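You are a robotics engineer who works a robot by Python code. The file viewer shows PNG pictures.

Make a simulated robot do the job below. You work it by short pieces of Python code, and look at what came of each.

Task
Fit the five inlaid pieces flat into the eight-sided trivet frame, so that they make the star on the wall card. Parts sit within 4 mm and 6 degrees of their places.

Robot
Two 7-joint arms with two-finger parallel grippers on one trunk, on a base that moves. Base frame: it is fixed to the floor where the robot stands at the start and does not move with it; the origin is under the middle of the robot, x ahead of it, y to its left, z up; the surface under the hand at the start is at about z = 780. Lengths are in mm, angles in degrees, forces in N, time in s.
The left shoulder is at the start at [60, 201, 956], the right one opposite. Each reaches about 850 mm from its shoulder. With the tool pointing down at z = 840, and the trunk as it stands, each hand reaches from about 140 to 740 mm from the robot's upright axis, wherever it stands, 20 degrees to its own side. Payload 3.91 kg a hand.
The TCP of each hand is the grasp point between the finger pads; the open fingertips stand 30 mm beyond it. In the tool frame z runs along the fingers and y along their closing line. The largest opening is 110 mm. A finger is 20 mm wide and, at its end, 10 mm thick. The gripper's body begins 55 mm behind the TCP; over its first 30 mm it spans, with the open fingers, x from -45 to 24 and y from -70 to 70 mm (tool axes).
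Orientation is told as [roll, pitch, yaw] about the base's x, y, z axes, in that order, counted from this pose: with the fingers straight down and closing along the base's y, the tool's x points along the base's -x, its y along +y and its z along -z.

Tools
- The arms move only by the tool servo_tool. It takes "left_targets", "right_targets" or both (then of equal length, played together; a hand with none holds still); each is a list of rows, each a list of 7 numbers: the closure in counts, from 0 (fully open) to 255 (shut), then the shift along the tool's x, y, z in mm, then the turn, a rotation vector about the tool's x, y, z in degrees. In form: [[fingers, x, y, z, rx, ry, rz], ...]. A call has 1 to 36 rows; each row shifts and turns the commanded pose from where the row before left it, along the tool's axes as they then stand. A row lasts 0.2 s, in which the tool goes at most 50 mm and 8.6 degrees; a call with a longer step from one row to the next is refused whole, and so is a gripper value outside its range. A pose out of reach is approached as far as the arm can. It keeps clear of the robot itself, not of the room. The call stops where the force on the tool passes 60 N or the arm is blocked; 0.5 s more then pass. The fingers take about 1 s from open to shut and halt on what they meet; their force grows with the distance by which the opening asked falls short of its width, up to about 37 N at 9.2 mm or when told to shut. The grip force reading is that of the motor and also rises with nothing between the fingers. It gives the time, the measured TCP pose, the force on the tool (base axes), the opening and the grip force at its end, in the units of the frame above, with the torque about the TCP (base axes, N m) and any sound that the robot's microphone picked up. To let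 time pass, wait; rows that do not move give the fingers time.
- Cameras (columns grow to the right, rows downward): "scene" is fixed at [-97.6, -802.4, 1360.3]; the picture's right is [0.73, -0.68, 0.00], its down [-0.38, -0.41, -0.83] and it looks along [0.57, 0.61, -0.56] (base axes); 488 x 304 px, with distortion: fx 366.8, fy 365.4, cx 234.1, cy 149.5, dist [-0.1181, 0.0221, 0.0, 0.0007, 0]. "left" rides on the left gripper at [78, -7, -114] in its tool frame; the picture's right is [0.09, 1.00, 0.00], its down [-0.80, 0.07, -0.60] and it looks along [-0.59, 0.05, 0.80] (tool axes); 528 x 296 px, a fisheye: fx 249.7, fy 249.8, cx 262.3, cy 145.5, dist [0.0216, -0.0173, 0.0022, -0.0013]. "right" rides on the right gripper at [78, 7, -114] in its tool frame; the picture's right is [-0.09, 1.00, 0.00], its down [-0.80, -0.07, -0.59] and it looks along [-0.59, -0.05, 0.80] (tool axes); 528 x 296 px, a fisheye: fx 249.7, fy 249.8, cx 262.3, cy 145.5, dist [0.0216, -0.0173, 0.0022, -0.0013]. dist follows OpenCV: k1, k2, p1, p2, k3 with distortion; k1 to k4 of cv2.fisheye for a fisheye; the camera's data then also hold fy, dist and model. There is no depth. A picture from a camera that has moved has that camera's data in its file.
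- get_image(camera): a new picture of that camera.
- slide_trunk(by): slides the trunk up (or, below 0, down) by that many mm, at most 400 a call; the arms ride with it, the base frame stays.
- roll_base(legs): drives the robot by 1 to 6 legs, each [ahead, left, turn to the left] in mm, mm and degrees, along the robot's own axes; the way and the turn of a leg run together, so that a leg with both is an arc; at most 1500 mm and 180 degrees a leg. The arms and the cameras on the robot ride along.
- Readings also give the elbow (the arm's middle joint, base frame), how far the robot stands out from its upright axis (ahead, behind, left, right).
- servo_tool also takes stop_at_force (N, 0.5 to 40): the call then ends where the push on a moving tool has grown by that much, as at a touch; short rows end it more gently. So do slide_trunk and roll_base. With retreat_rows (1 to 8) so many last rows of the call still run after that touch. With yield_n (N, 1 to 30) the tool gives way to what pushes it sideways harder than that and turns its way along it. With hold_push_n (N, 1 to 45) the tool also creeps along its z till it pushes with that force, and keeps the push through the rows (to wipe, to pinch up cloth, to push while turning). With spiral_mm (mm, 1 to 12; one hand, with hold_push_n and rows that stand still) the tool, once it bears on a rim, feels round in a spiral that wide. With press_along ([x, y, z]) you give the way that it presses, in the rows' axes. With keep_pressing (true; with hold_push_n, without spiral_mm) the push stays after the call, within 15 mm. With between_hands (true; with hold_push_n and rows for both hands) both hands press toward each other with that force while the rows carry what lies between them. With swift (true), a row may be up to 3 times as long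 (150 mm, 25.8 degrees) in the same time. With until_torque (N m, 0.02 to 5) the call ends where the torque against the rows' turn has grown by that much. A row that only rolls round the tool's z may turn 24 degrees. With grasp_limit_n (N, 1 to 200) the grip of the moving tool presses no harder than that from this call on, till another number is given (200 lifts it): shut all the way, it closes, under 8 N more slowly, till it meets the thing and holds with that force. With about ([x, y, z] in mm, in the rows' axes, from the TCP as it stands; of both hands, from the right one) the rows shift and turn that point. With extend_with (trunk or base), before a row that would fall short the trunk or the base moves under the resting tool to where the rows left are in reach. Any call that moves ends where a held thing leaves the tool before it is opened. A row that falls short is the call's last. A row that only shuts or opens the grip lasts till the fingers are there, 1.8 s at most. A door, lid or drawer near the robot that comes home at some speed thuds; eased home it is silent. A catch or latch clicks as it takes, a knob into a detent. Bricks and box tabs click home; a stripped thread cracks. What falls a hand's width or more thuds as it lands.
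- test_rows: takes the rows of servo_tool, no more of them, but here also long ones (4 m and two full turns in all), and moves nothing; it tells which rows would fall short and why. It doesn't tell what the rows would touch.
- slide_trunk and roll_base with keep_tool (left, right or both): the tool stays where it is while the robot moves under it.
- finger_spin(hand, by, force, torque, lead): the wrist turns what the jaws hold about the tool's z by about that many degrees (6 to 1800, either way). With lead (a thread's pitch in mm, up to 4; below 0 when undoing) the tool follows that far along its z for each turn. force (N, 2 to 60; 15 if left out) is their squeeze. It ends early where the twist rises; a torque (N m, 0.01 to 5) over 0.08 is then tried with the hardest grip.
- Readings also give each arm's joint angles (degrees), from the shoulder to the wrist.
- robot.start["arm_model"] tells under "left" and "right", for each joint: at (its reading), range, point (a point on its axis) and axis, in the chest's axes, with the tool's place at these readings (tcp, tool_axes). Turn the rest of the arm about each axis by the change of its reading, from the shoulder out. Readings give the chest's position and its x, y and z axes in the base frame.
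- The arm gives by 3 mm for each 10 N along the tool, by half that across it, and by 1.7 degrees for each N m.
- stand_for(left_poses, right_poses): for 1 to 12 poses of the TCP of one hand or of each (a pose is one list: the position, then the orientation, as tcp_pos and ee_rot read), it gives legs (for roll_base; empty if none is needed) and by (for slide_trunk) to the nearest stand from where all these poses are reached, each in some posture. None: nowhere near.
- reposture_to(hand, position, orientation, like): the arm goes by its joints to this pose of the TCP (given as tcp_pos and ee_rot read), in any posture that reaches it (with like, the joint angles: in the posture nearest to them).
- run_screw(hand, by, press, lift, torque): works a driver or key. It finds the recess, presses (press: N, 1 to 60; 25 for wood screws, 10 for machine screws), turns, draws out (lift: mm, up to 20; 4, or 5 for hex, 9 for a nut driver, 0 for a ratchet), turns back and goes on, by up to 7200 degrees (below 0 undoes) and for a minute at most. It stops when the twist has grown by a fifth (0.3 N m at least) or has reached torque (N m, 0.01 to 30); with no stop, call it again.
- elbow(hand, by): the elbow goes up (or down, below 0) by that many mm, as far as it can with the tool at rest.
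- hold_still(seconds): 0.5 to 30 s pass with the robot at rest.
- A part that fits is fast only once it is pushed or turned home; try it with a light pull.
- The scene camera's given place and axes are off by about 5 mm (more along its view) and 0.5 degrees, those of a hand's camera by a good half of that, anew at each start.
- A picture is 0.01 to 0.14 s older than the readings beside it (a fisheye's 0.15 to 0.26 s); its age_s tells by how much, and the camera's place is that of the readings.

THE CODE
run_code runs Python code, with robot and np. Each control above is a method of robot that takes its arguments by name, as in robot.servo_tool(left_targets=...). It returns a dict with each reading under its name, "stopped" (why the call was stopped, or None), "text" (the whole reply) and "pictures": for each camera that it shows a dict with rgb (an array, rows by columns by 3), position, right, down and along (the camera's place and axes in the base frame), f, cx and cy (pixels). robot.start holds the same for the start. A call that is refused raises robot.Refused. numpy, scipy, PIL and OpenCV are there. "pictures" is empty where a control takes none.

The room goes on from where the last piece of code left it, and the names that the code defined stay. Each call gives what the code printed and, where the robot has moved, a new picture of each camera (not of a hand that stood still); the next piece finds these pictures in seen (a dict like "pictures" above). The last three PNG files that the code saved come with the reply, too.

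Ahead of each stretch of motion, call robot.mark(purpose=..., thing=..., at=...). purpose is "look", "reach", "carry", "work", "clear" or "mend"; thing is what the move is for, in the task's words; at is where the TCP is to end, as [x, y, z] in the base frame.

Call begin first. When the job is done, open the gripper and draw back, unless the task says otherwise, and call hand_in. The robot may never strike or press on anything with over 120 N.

Request:
begin()

```text
The code runs in /workdir/runs/start0.
clock: 0.0
left_tcp_pos: [445.1, -8.1, 1074.2]
left_ee_rot: [0.1, 0.1, 0.1]
left_force: [0.2, 0.6, 0.4]
left_wrist_torque: [-0.02, -0.01, -0.01]
left_finger_gap: 110.2
left_grip_force: 0.0
left_joint angles: [-41.0, 32.9, -4.2, 66.5, -13.6, 92.9, 38.0]
left_elbow: [198.8, 185.6, 1264.7]
right_tcp_pos: [314.0, -407.1, 1086.0]
right_ee_rot: [0.1, 0.0, 0.0]
right_force: [0.7, 0.8, -0.2]
right_wrist_torque: [-0.03, 0.01, 0.05]
right_finger_gap: 109.7
right_grip_force: 0.0
right_joint angles: [18.9, -7.4, 1.6, 88.1, -18.9, 92.9, -19.4]
right_elbow: [15.9, -304.1, 1275.2]
trunk travel left (down, up): [-400.0, 190.0]
robot x, y, heading: [2.7, 0.5, -0.1]
stands out: [498.0, 287.0, 298.0, 477.0]
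chest position: [1.8, -1.0, 955.4]
chest axes: [[1.0, 0.0, -0.0013], [0.0, 1.0, 0.0009], [0.0013, -0.0009, 1.0]]
at 0 s; pictures: scene, right, left
```

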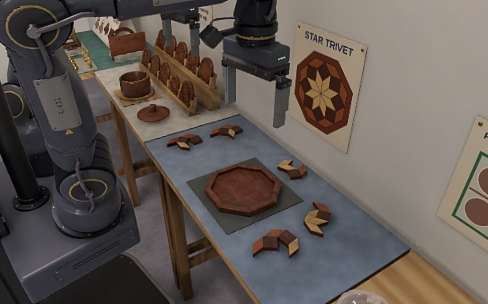

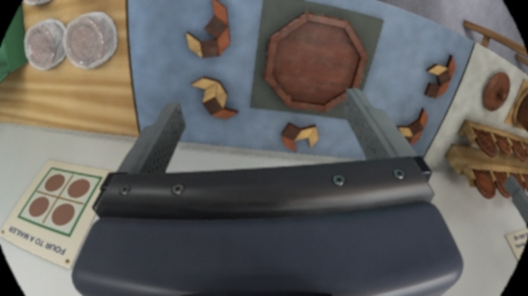

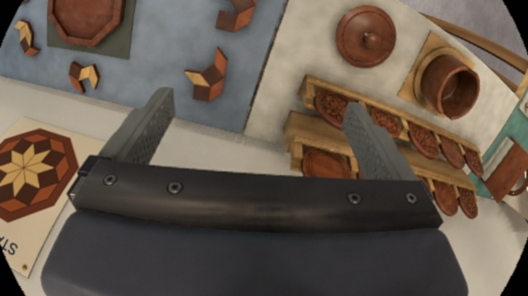

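```python
import cv2, numpy as np
from PIL import Image
print(robot.start.keys())
P=robot.start['pictures']
for k,v in P.items():
    print(k,{a:(b if a!='rgb' else b.shape) for a,b in v.items()})
    im=Image.fromarray(v['rgb']); im=im.resize((im.width*3,im.height*3),Image.LANCZOS); im.save(f'{k}0.png')
print(robot.start['arm_model'])
print(robot.start['text'])
```

```text
dict_keys(['stopped', 'text', 'clock', 'left_tcp_pos', 'left_ee_rot', 'left_force', 'left_wrist_torque', 'left_finger_gap', 'left_grip_force', 'left_joint angles', 'left_elbow', 'right_tcp_pos', 'right_ee_rot', 'right_force', 'right_wrist_torque', 'right_finger_gap', 'right_grip_force', 'right_joint angles', 'right_elbow', 'trunk travel left (down, up)', 'robot x, y, heading', 'stands out', 'chest position', 'chest axes', 'pictures', 'arm_model'])
scene {'position': array([ -97.6, -802.4, 1360.3]), 'right': array([ 0.7308, -0.6826,  0.    ]), 'down': array([-0.3813, -0.4082, -0.8294]), 'along': array([ 0.5662,  0.6061, -0.5586]), 'f': 366.8, 'cx': 234.1, 'cy': 149.5, 'fy': 365.4, 'dist': array([-0.1181,  0.0221,  0.    ,  0.0007,  0.    ]), 'model': 'radial', 'age_s': 0.104, 'rgb': (304, 488, 3)}
right {'position': array([ 236.5, -401.7, 1200. ]), 'right': array([ 8.760e-02,  9.961e-01, -9.000e-04]), 'down': array([ 0.8016, -0.07  ,  0.5938]), 'along': array([ 0.5915, -0.0527, -0.8046]), 'f': 249.7, 'cx': 262.3, 'cy': 145.5, 'fy': 249.8, 'dist': array([ 0.0216, -0.0173,  0.0022, -0.0013]), 'model': 'fisheye', 'age_s': 0.245, 'rgb': (296, 528, 3)}
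left {'position': array([ 365.5,  -15.6, 1188.1]), 'right': array([-0.0874,  0.9962,  0.0012]), 'down': array([0.802 , 0.0697, 0.5933]), 'along': array([ 0.5909,  0.0528, -0.805 ]), 'f': 249.7, 'cx': 262.3, 'cy': 145.5, 'fy': 249.8, 'dist': array([ 0.0216, -0.0173,  0.0022, -0.0013]), 'model': 'fisheye', 'age_s': 0.187, 'rgb': (296, 528, 3)}
{'left': {'at': [-40.99, 32.95, -4.16, 66.5, -13.61, 92.92, 38.03], 'range': [[-129.0, 129.0], [-84.0, 118.0], [-147.0, 147.0], [2.0, 152.0], [-164.0, 164.0], [-115.0, 115.0], [-172.0, 172.0]], 'point': [[59.0, 146.9, -151.0], [58.8, 202.3, 0.1], [100.3, 197.5, 92.5], [197.1, 186.5, 308.1], [275.7, 125.1, 313.4], [442.6, -5.4, 324.6], [442.7, -5.5, 254.6]], 'axis': [[-0.0012, 0.3437, 0.9391], [0.6563, 0.7088, -0.2586], [-0.4093, 0.0465, -0.9112], [0.6086, 0.758, -0.2347], [-0.7866, 0.6152, -0.0528], [0.616, 0.7877, 0.0003], [-0.0016, 0.0009, 1.0]], 'slides': [False, False, False, False, False, False, False], 'tcp': [442.9, -5.6, 119.6], 'tool_axes': [[-1.0, -0.0001, -0.0016], [-0.0001, 1.0, -0.0009], [0.0016, -0.0009, -1.0]]}, 'right': {'at': [18.95, -7.45, 1.59, 88.12, -18.9, 92.93, -19.4], 'range': [[-129.0, 129.0], [-84.0, 118.0], [-147.0, 147.0], [2.0, 152.0], [-164.0, 164.0], [-115.0, 115.0], [-172.0, 172.0]], 'point': [[59.0, -145.5, -150.8], [58.8, -200.6, 0.5], [46.2, -230.9, 96.4], [16.9, -301.8, 320.2], [111.0, -334.9, 325.5], [310.8, -405.3, 336.8], [310.9, -405.4, 266.8]], 'axis': [[0.0012, 0.3421, -0.9397], [0.3243, 0.8888, 0.3239], [-0.1238, -0.2996, 0.946], [0.2981, 0.8981, 0.3235], [0.9419, -0.3317, 0.053], [0.3322, 0.9432, 0.0], [0.0017, -0.0006, -1.0]], 'slides': [False, False, False, False, False, False, False], 'tcp': [311.1, -405.4, 131.8], 'tool_axes': [[-1.0, 0.0, -0.0017], [0.0, 1.0, -0.0006], [0.0017, -0.0006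, -1.0]]}}
clock: 0.0
left_tcp_pos: [445.1, -8.1, 1074.2]
left_ee_rot: [0.1, 0.1, 0.1]
left_force: [0.2, 0.6, 0.4]
left_wrist_torque: [-0.02, -0.01, -0.01]
left_finger_gap: 110.2
left_grip_force: 0.0
left_joint angles: [-41.0, 32.9, -4.2, 66.5, -13.6, 92.9, 38.0]
left_elbow: [198.8, 185.6, 1264.7]
right_tcp_pos: [314.0, -407.1, 1086.0]
right_ee_rot: [0.1, 0.0, 0.0]
right_force: [0.7, 0.8, -0.2]
right_wrist_torque: [-0.03, 0.01, 0.05]
right_finger_gap: 109.7
right_grip_force: 0.0
right_joint angles: [18.9, -7.4, 1.6, 88.1, -18.9, 92.9, -19.4]
right_elbow: [15.9, -304.1, 1275.2]
trunk travel left (down, up): [-400.0, 190.0]
robot x, y, heading: [2.7, 0.5, -0.1]
stands out: [498.0, 287.0, 298.0, 477.0]
chest position: [1.8, -1.0, 955.4]
chest axes: [[1.0, 0.0, -0.0013], [0.0, 1.0, 0.0009], [0.0013, -0.0009, 1.0]]
at 0 s; pictures: scene0.png, right0.png, left0.png
```

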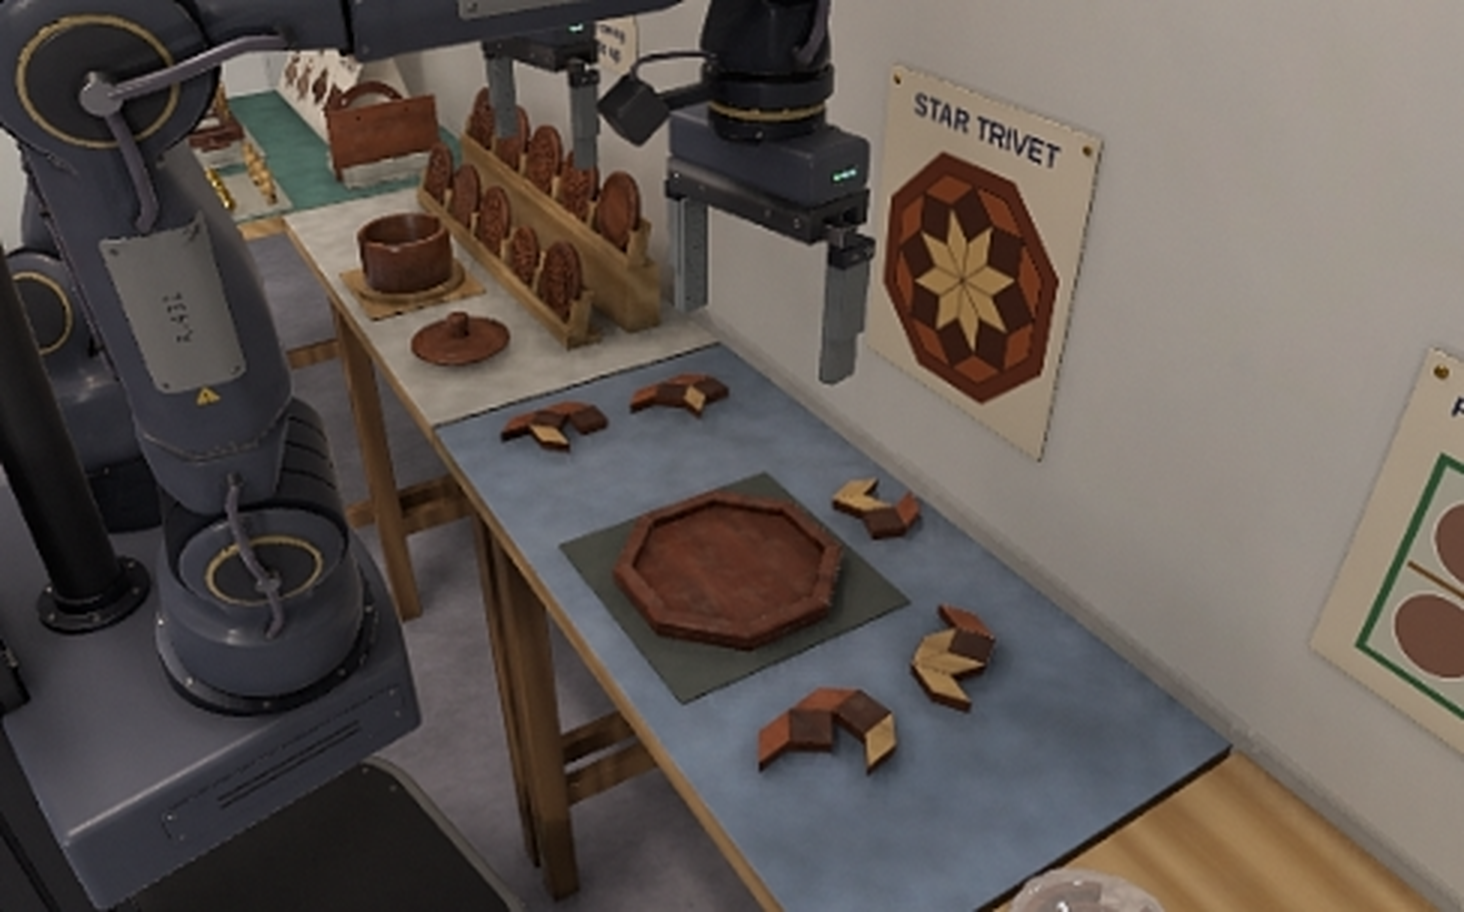

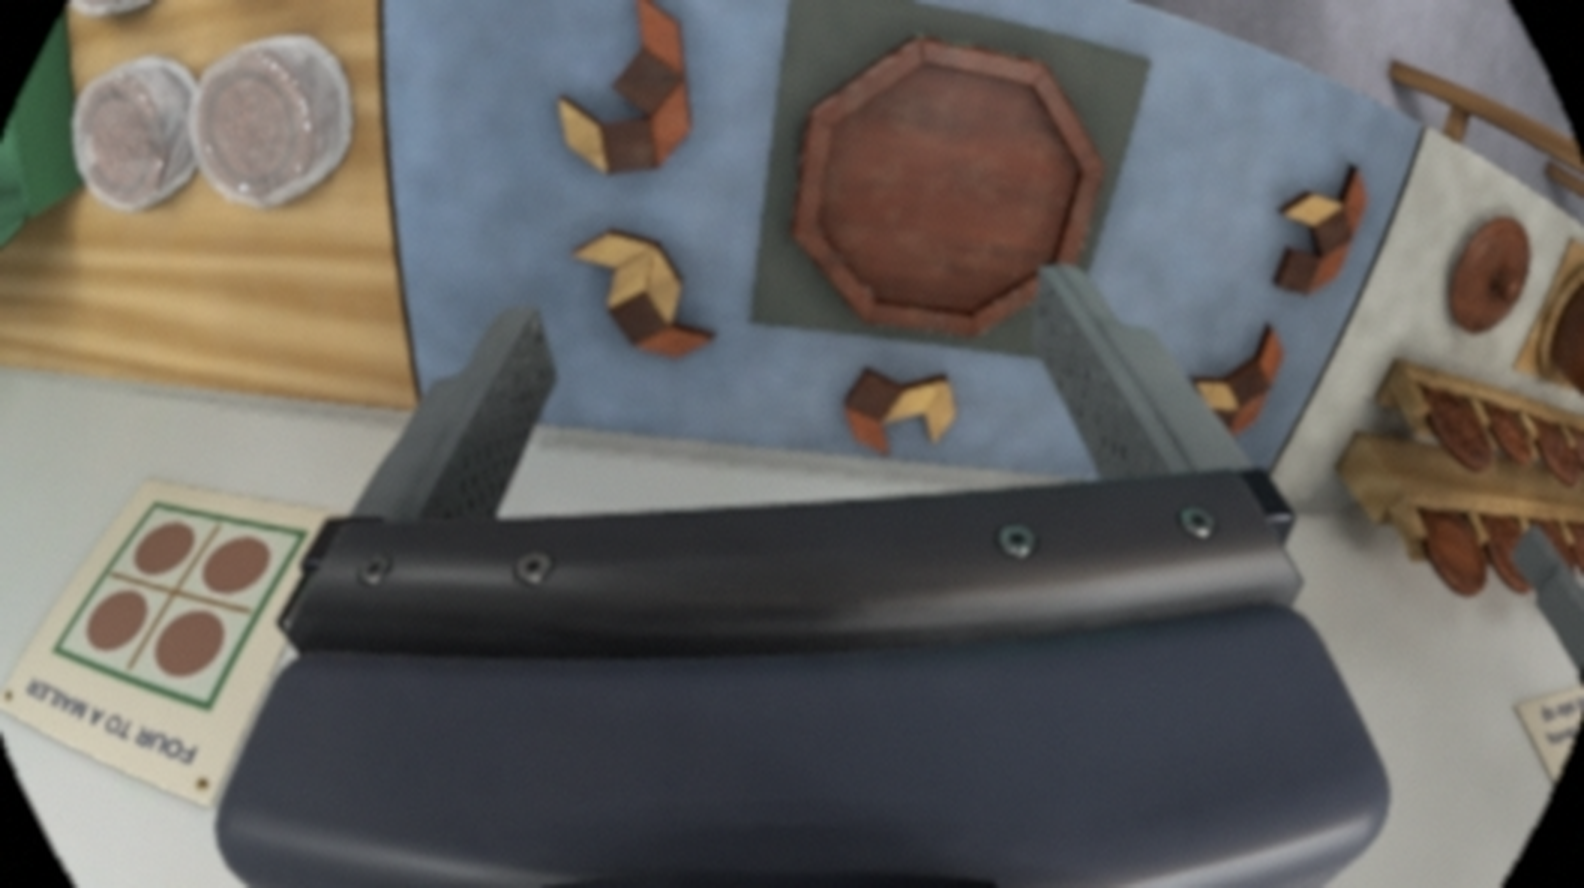

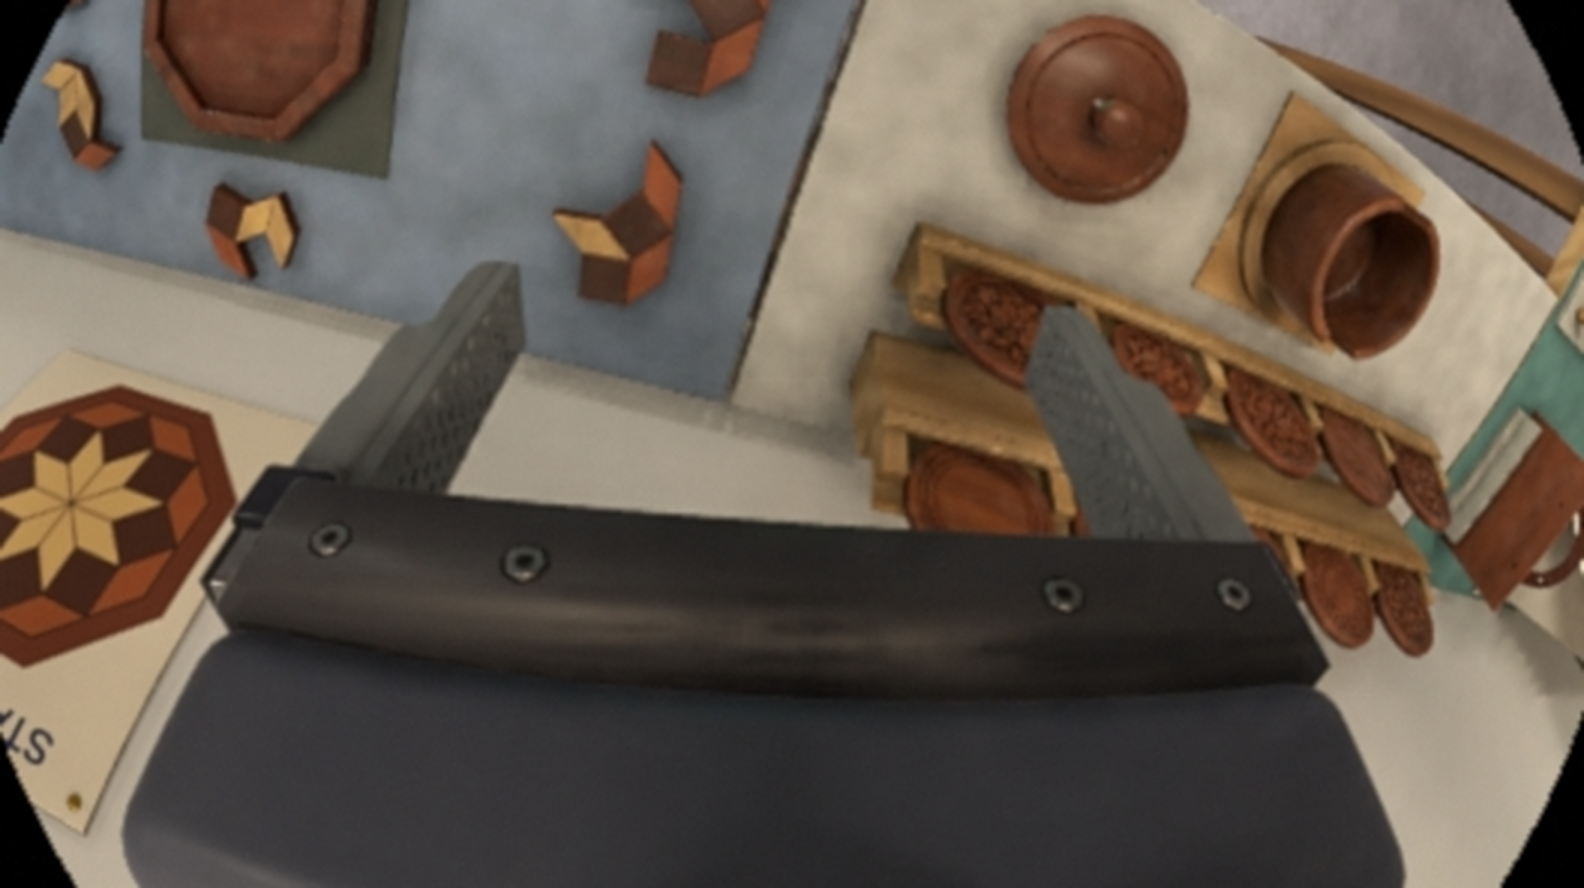

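```python
def proj(c,X):
    X=np.asarray(X,float); d=X-c['position']
    x=d@c['right']; y=d@c['down']; z=d@c['along']
    k=c['dist']
    if c['model']=='fisheye':
        r=np.hypot(x,y); th=np.arctan2(r,z)
        td=th*(1+k[0]*th**2+k[1]*th**4+k[2]*th**6+k[3]*th**8)
        s=td/np.maximum(r,1e-9); u=x*s; v=y*s
    else:
        a=x/z;b=y/z;r2=a*a+b*b
        f=1+k[0]*r2+k[1]*r2**2+k[4]*r2**3
        u=a*f+2*k[2]*a*b+k[3]*(r2+2*a*a); v=b*f+k[2]*(r2+2*b*b)+2*k[3]*a*b
    return np.stack([c['f']*u+c['cx'],c['fy']*v+c['cy']],-1)
def ray(c,uv):
    uv=np.asarray(uv,float).reshape(-1,1,2)
    K=np.array([[c['f'],0,c['cx']],[0,c['fy'],c['cy']],[0,0,1.]])
    if c['model']=='fisheye': n=cv2.fisheye.undistortPoints(uv,K,np.asarray(c['dist'],float))
    else: n=cv2.undistortPoints(uv,K,np.asarray(c['dist'],float))
    n=n.reshape(-1,2)
    d=n[:,:1]*c['right']+n[:,1:]*c['down']+c['along']
    return d/np.linalg.norm(d,axis=1,keepdims=True)
def hit(c,uv,z):
    d=ray(c,uv); t=(z-c['position'][2])/d[:,2]
    return c['position']+d*t[:,None]
def top(c,x0,x1,y0,y1,z,s=2,grid=50,rgb=None):
    # image: up=+x, left=+y
    xs=x1-(np.arange(int((x1-x0)*s))+.5)/s; ys=y1-(np.arange(int((y1-y0)*s))+.5)/s
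    X,Y=np.meshgrid(xs,ys,indexing='ij')
    uv=proj(c,np.stack([X,Y,np.full_like(X,z)],-1)).astype(np.float32)
    im=cv2.remap(c['rgb'] if rgb is None else rgb,uv[...,0],uv[...,1],cv2.INTER_CUBIC)
    im=np.ascontiguousarray(np.clip(im,0,255).astype(np.uint8))
    if grid:
        for x in np.arange(np.ceil(x0/grid)*grid,x1,grid):
            r=int((x1-x)*s); cv2.line(im,(0,r),(12,r),(255,255,0),1); cv2.putText(im,str(int(x)),(14,r+4),0,0.4,(255,255,0),1)
            for y in np.arange(np.ceil(y0/grid)*grid,y1,grid):
                cv2.drawMarker(im,(int((y1-y)*s),r),(0,255,255),0,5,1)
        for y in np.arange(np.ceil(y0/grid)*grid,y1,grid):
            q=int((y1-y)*s); cv2.putText(im,str(int(y)),(q-15,12),0,0.4,(255,255,0),1)
    return im
def avg(cam,n=6):
    L=[robot.get_image(camera=cam)['pictures'][cam] for _ in range(n)]
    c=dict(L[-1]); c['rgb']=np.mean([l['rgb'].astype(np.float32) for l in L],0).astype(np.float32); return c
def save(im,n): Image.fromarray(np.clip(im,0,255).astype(np.uint8)).save(n)
C0={k:avg(k) for k in ['scene','left','right']}
for k in C0: save(top(C0[k],200,700,-650,100,790,2),f'top_{k}.png')
print(robot.get_image(camera='scene')['text'])
```

```text
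taken
at 0 s; pictures: top_scene.png, top_left.png, top_right.png
```

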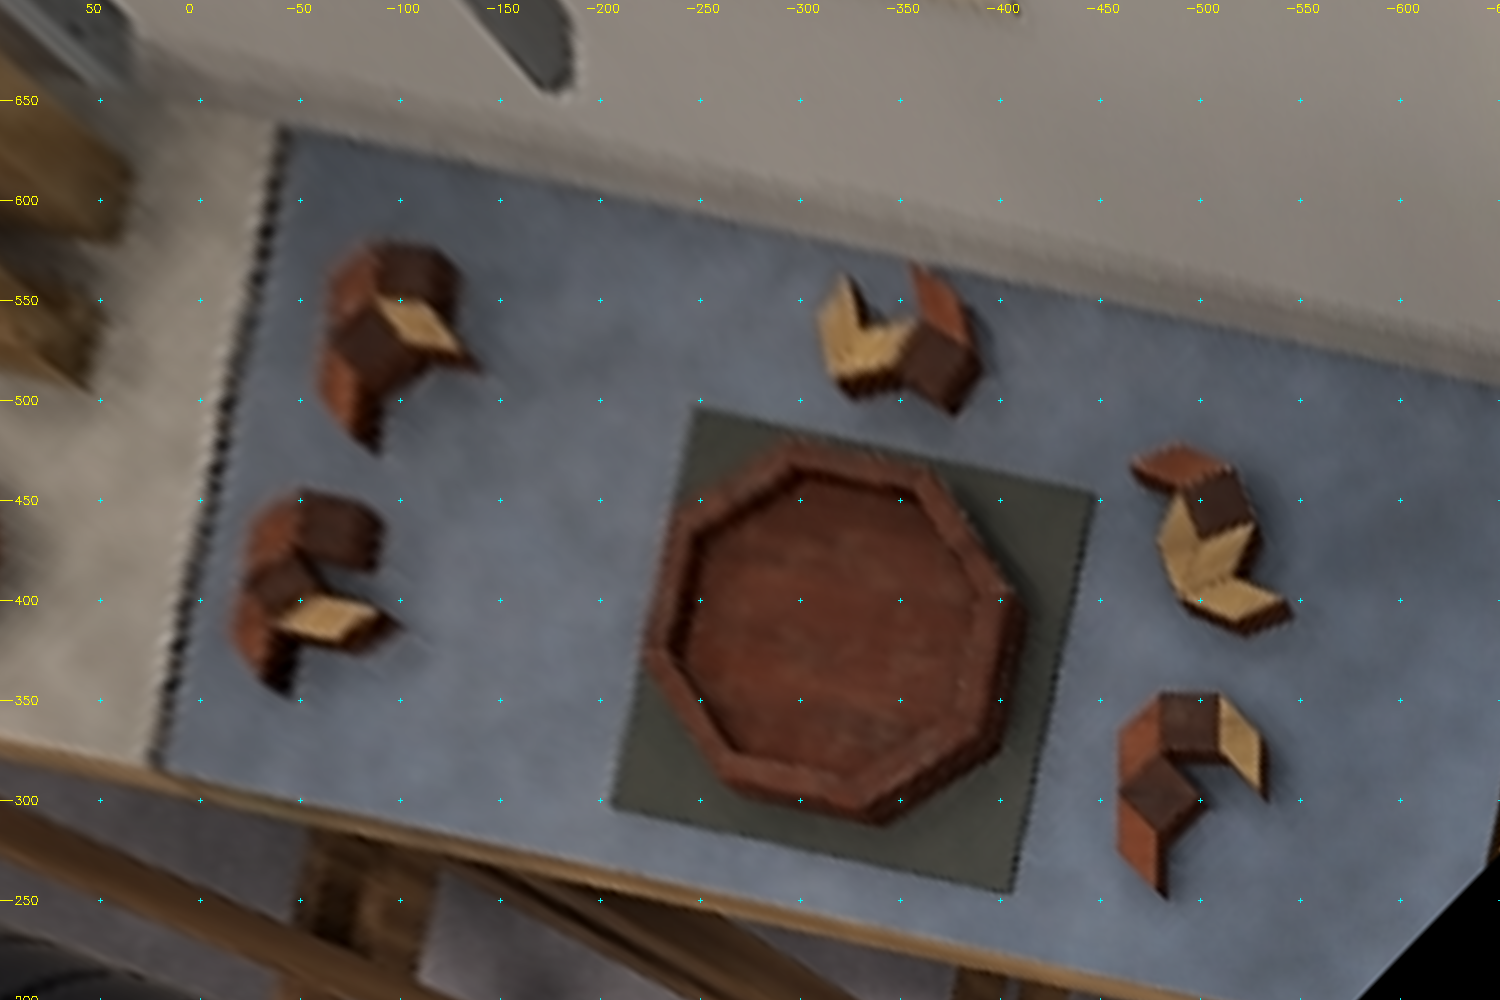

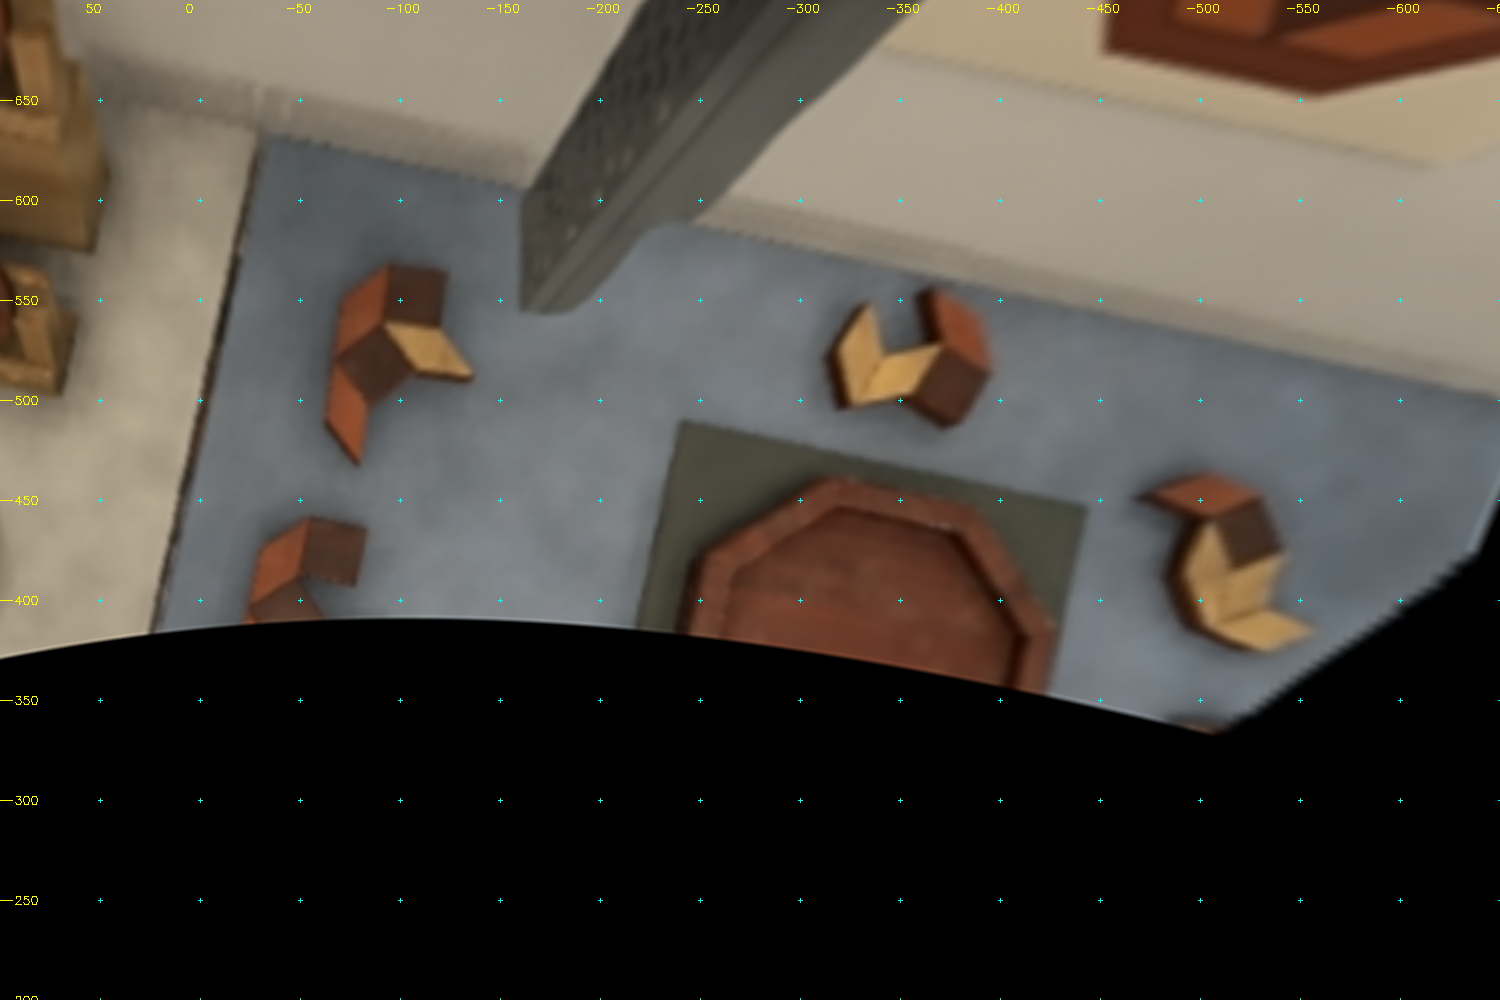

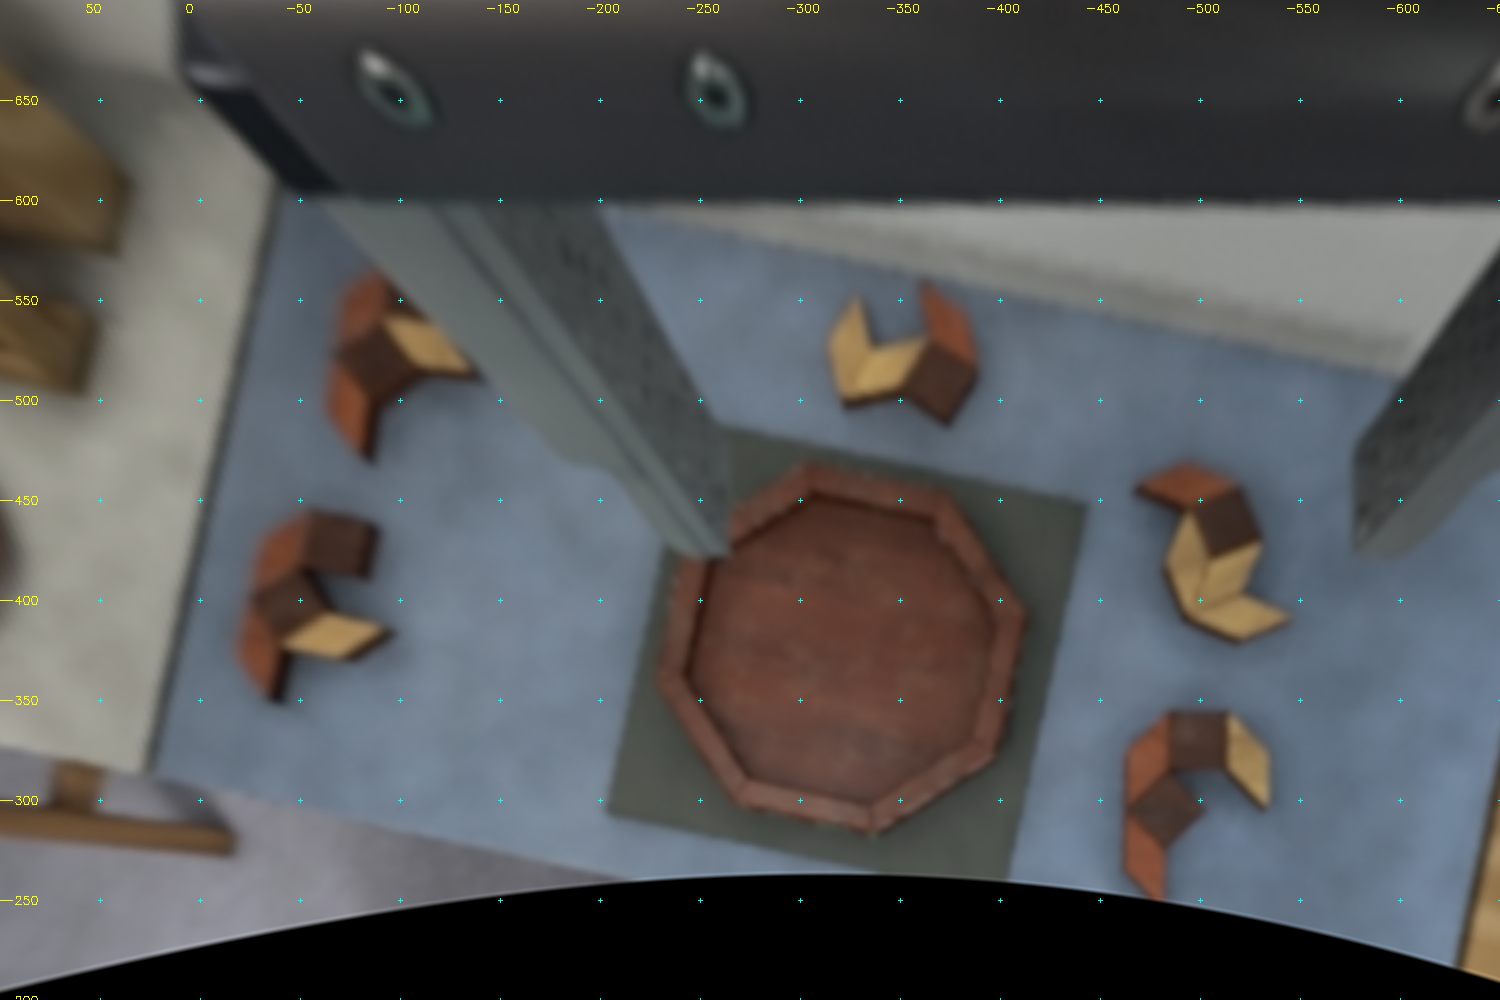

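```python
def crop(c,u0,u1,v0,v1,s=8,grid=10,gain=1.0):
    im=np.clip(c['rgb'].astype(np.float32)*gain,0,255).astype(np.uint8)[v0:v1,u0:u1]
    im=cv2.resize(im,None,fx=s,fy=s,interpolation=cv2.INTER_CUBIC)
    if grid:
        for u in range((u0//grid+1)*grid,u1,grid):
            q=int((u-u0+.5)*s); cv2.line(im,(q,0),(q,6),(255,255,0),1); cv2.putText(im,str(u),(q-12,18),0,0.4,(255,255,0),1)
        for v in range((v0//grid+1)*grid,v1,grid):
            q=int((v-v0+.5)*s); cv2.line(im,(0,q),(6,q),(255,255,0),1); cv2.putText(im,str(v),(8,q+4),0,0.4,(255,255,0),1)
    return im
save(crop(C0['scene'],275,380,15,160,7,gain=1.3),'a.png')
save(crop(C0['scene'],180,340,150,265,9,gain=1.6),'b.png')
save(crop(C0['left'],0,150,0,285,4,gain=1.3),'c.png')
```

```text
at 0 s; pictures: a.png, b.png, c.png
```

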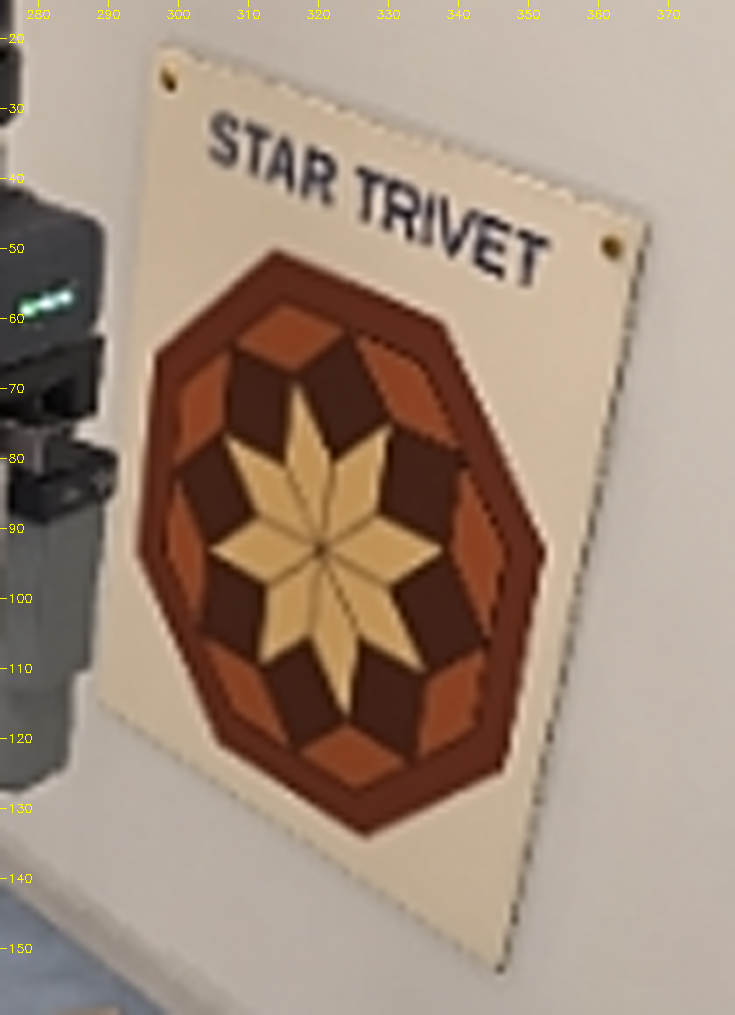

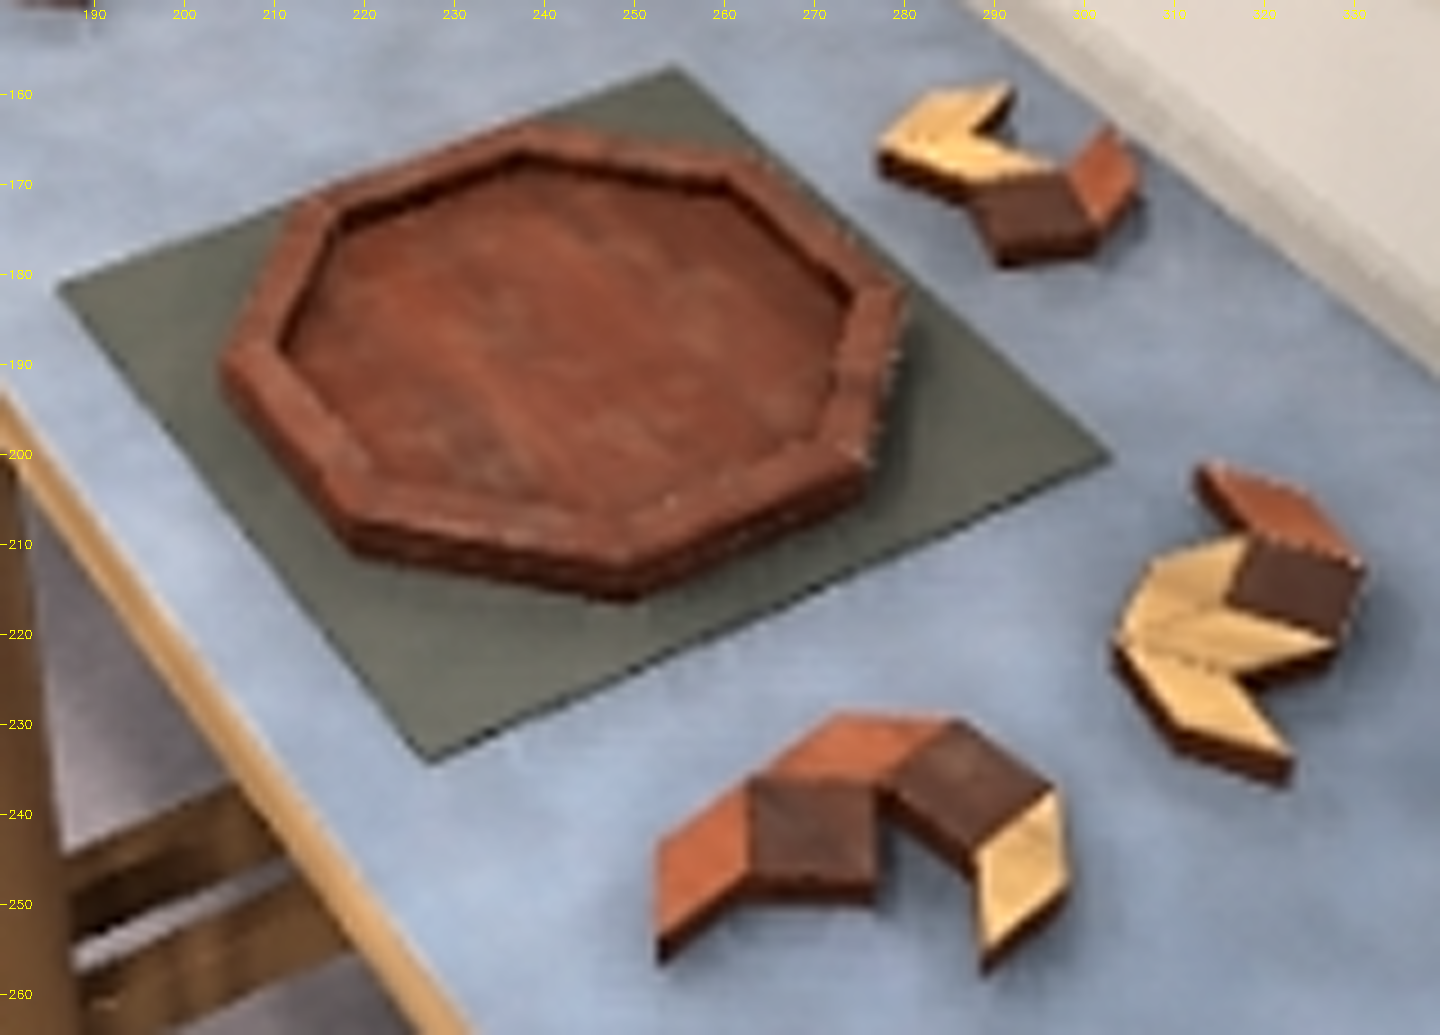

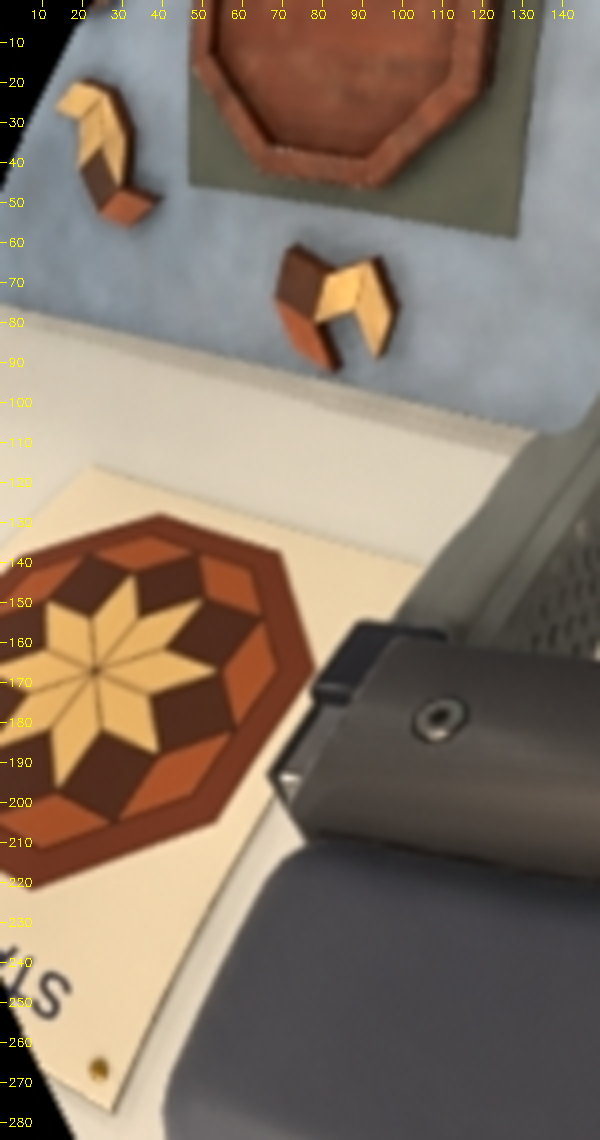

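```python
def tri(obs):
    A=np.zeros((3,3));b=np.zeros(3);L=[]
    for c,uv in obs:
        d=ray(c,uv)[0];M=np.eye(3)-np.outer(d,d);A+=M;b+=M@c['position'];L.append((M,c['position']))
    X=np.linalg.solve(A,b);return X.round(1),[round(float(np.linalg.norm(M@(X-p))),1) for M,p in L]
S,Lc,Rc=C0['scene'],C0['left'],C0['right']
print('card centre',tri([(S,(320.3,93.1)),(Lc,(23.3,167.2))]))
print('pin',tri([(S,(298.6,25.8)),(Lc,(24.2,266.7))]))
print('card corner',tri([(S,(346.2,153.2)),(Lc,(22.7,115.6))]))
print('card bottom',tri([(S,(326.7,134)),(Lc,(39.5,127.8))]))
print('card left',tri([(S,(294.2,93.3)),(Lc,(78,166.5))]))
print('mat FL',tri([(S,(254.4,156.5)),(Lc,(128.9,59))]))
print('mat FR',tri([(S,(303.3,200.5)),(Lc,(46.8,45.5)),(Rc,(250.2,107))]))
print('mat NL',tri([(S,(185.6,181.6)),(Rc,(383,19.7))]))
```

```text
card centre (array([ 581.6, -370.5,  994.9]), [0.2, 0.2])
pin (array([ 604.2, -273.4, 1131.2]), [2.1, 2.1])
card corner (array([ 558.4, -475.5,  885.3]), [2.4, 2.4])
card bottom (array([ 573.3, -408.4,  901.4]), [1.8, 1.8])
card left (array([ 602.1, -279.2,  955.3]), [1.1, 1.1])
mat FL (array([ 494.2, -244.2,  787.8]), [4.2, 4.2])
mat FR (array([ 449.1, -445.8,  789.2]), [4.4, 2.8, 2.6])
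mat NL (array([ 294.6, -204.6,  790.3]), [1.8, 1.8])
at 0 s; pictures: none, as the robot has not moved
```

```python
import time, os
print(os.cpu_count())
from scipy.spatial.transform import Rotation as Rot
from scipy.special import ndtr
def E(k): return np.array([np.cos(k*np.pi/4),np.sin(k*np.pi/4)])
def tile(t,k):
    if t=='L': return np.array([0*E(0),E(k),E(k)+E(k+1),E(k+1)])
    if t=='S': return np.array([E(k),E(k)+E(k-1),E(k-1)+E(k)+E(k+1),E(k)+E(k+1)])
    b=E(k)+E(k+1); return np.array([b,b+E(k-1),b+E(k-1)+E(k+2),b+E(k+2)])
PIE={'D':[('L',6),('L',7),('L',0),('S',0),('R',0)],'C':[('S',1),('R',1),('L',1),('L',2)],
     'B':[('S',2),('R',2),('S',3),('R',3),('L',3)],'A':[('S',4),('R',4),('S',5),('R',5),('L',4)],
     'E':[('S',6),('R',6),('S',7),('R',7),('L',5)]}
GEO={}
for n,T in PIE.items():
    polys=[tile(*t) for t in T]
    key=lambda p:tuple(np.round(p,4)+0.0)
    ed={(key(p[i]),key(p[(i+1)%4])) for p in polys for i in range(4)}
    free=[[ (key(p[(i+1)%4]),key(p[i])) not in ed for i in range(4)] for p in polys]
    nxt={key(p[i]):p[(i+1)%4] for p,f in zip(polys,free) for i in range(4) if f[i]}
    o=[np.array(list(nxt)[0])]; o=[nxt[key(o[0])]]
    while len(o)<len(nxt): o.append(nxt[key(o[-1])])
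    ar=np.array([1 if t[0]=='S' else .7071 for t in T]); com=(np.array([p.mean(0) for p in polys])*ar[:,None]).sum(0)/ar.sum()
    GEO[n]=dict(polys=polys,free=free,out=np.array(o),com=com,types=[t[0] for t in T])
def inset(p,g):
    n=len(p); g=np.broadcast_to(g,(n,)); d=np.roll(p,-1,0)-p; d/=np.linalg.norm(d,axis=1,keepdims=True); N=np.stack([-d[:,1],d[:,0]],1)
    out=[]
    for i in range(n):
        M=np.array([N[i-1],N[i]])
        out.append(p[i]+(N[i]*g[i] if abs(np.linalg.det(M))<1e-6 else np.linalg.solve(M,[g[i-1],g[i]])))
    return np.array(out)
def R2(t): t=np.radians(t); return np.array([[np.cos(t),-np.sin(t)],[np.sin(t),np.cos(t)]])
# rough poses: star centre of each piece and the direction of one light tile's tip
def rough(n,centre,k,tip):
    th=np.degrees(np.arctan2(tip[1]-centre[1],tip[0]-centre[0]))-(k+.5)*45
    return np.r_[np.array(centre)+R2(th)@GEO[n]['com']*30,th]
pose0={'A':rough('A',(512,-136),4,(539,-91)),'B':rough('B',(384,-94),3,(379,-41)),'E':rough('E',(295,-535),5,(344,-514)),
       'C':rough('C',(499,-325),1,(531,-365)),'D':rough('D',(394,-497),6,(391,-546))}
im=top(Rc,200,700,-650,100,797,2)
for n,p in pose0.items():
    for q in GEO[n]['polys']:
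        w=(q-GEO[n]['com'])*30@R2(p[2]).T+p[:2]
        cv2.polylines(im,[np.int32(np.stack([(100-w[:,1])*2,(700-w[:,0])*2],1))],True,(0,255,0),1)
print(pose0); save(im,'a.png')
```

```text
2
{'A': array([ 529.38223442,  -91.2512406 , -143.46375653]), 'B': array([404.43392314, -51.30237387, -62.11068824]), 'E': array([ 307.63977049, -490.59638076, -224.30140949]), 'C': array([ 523.19886113, -358.19257365, -118.84019175]), 'D': array([ 426.54726685, -512.8768462 , -386.00353164])}
at 0 s; pictures: a.png
```

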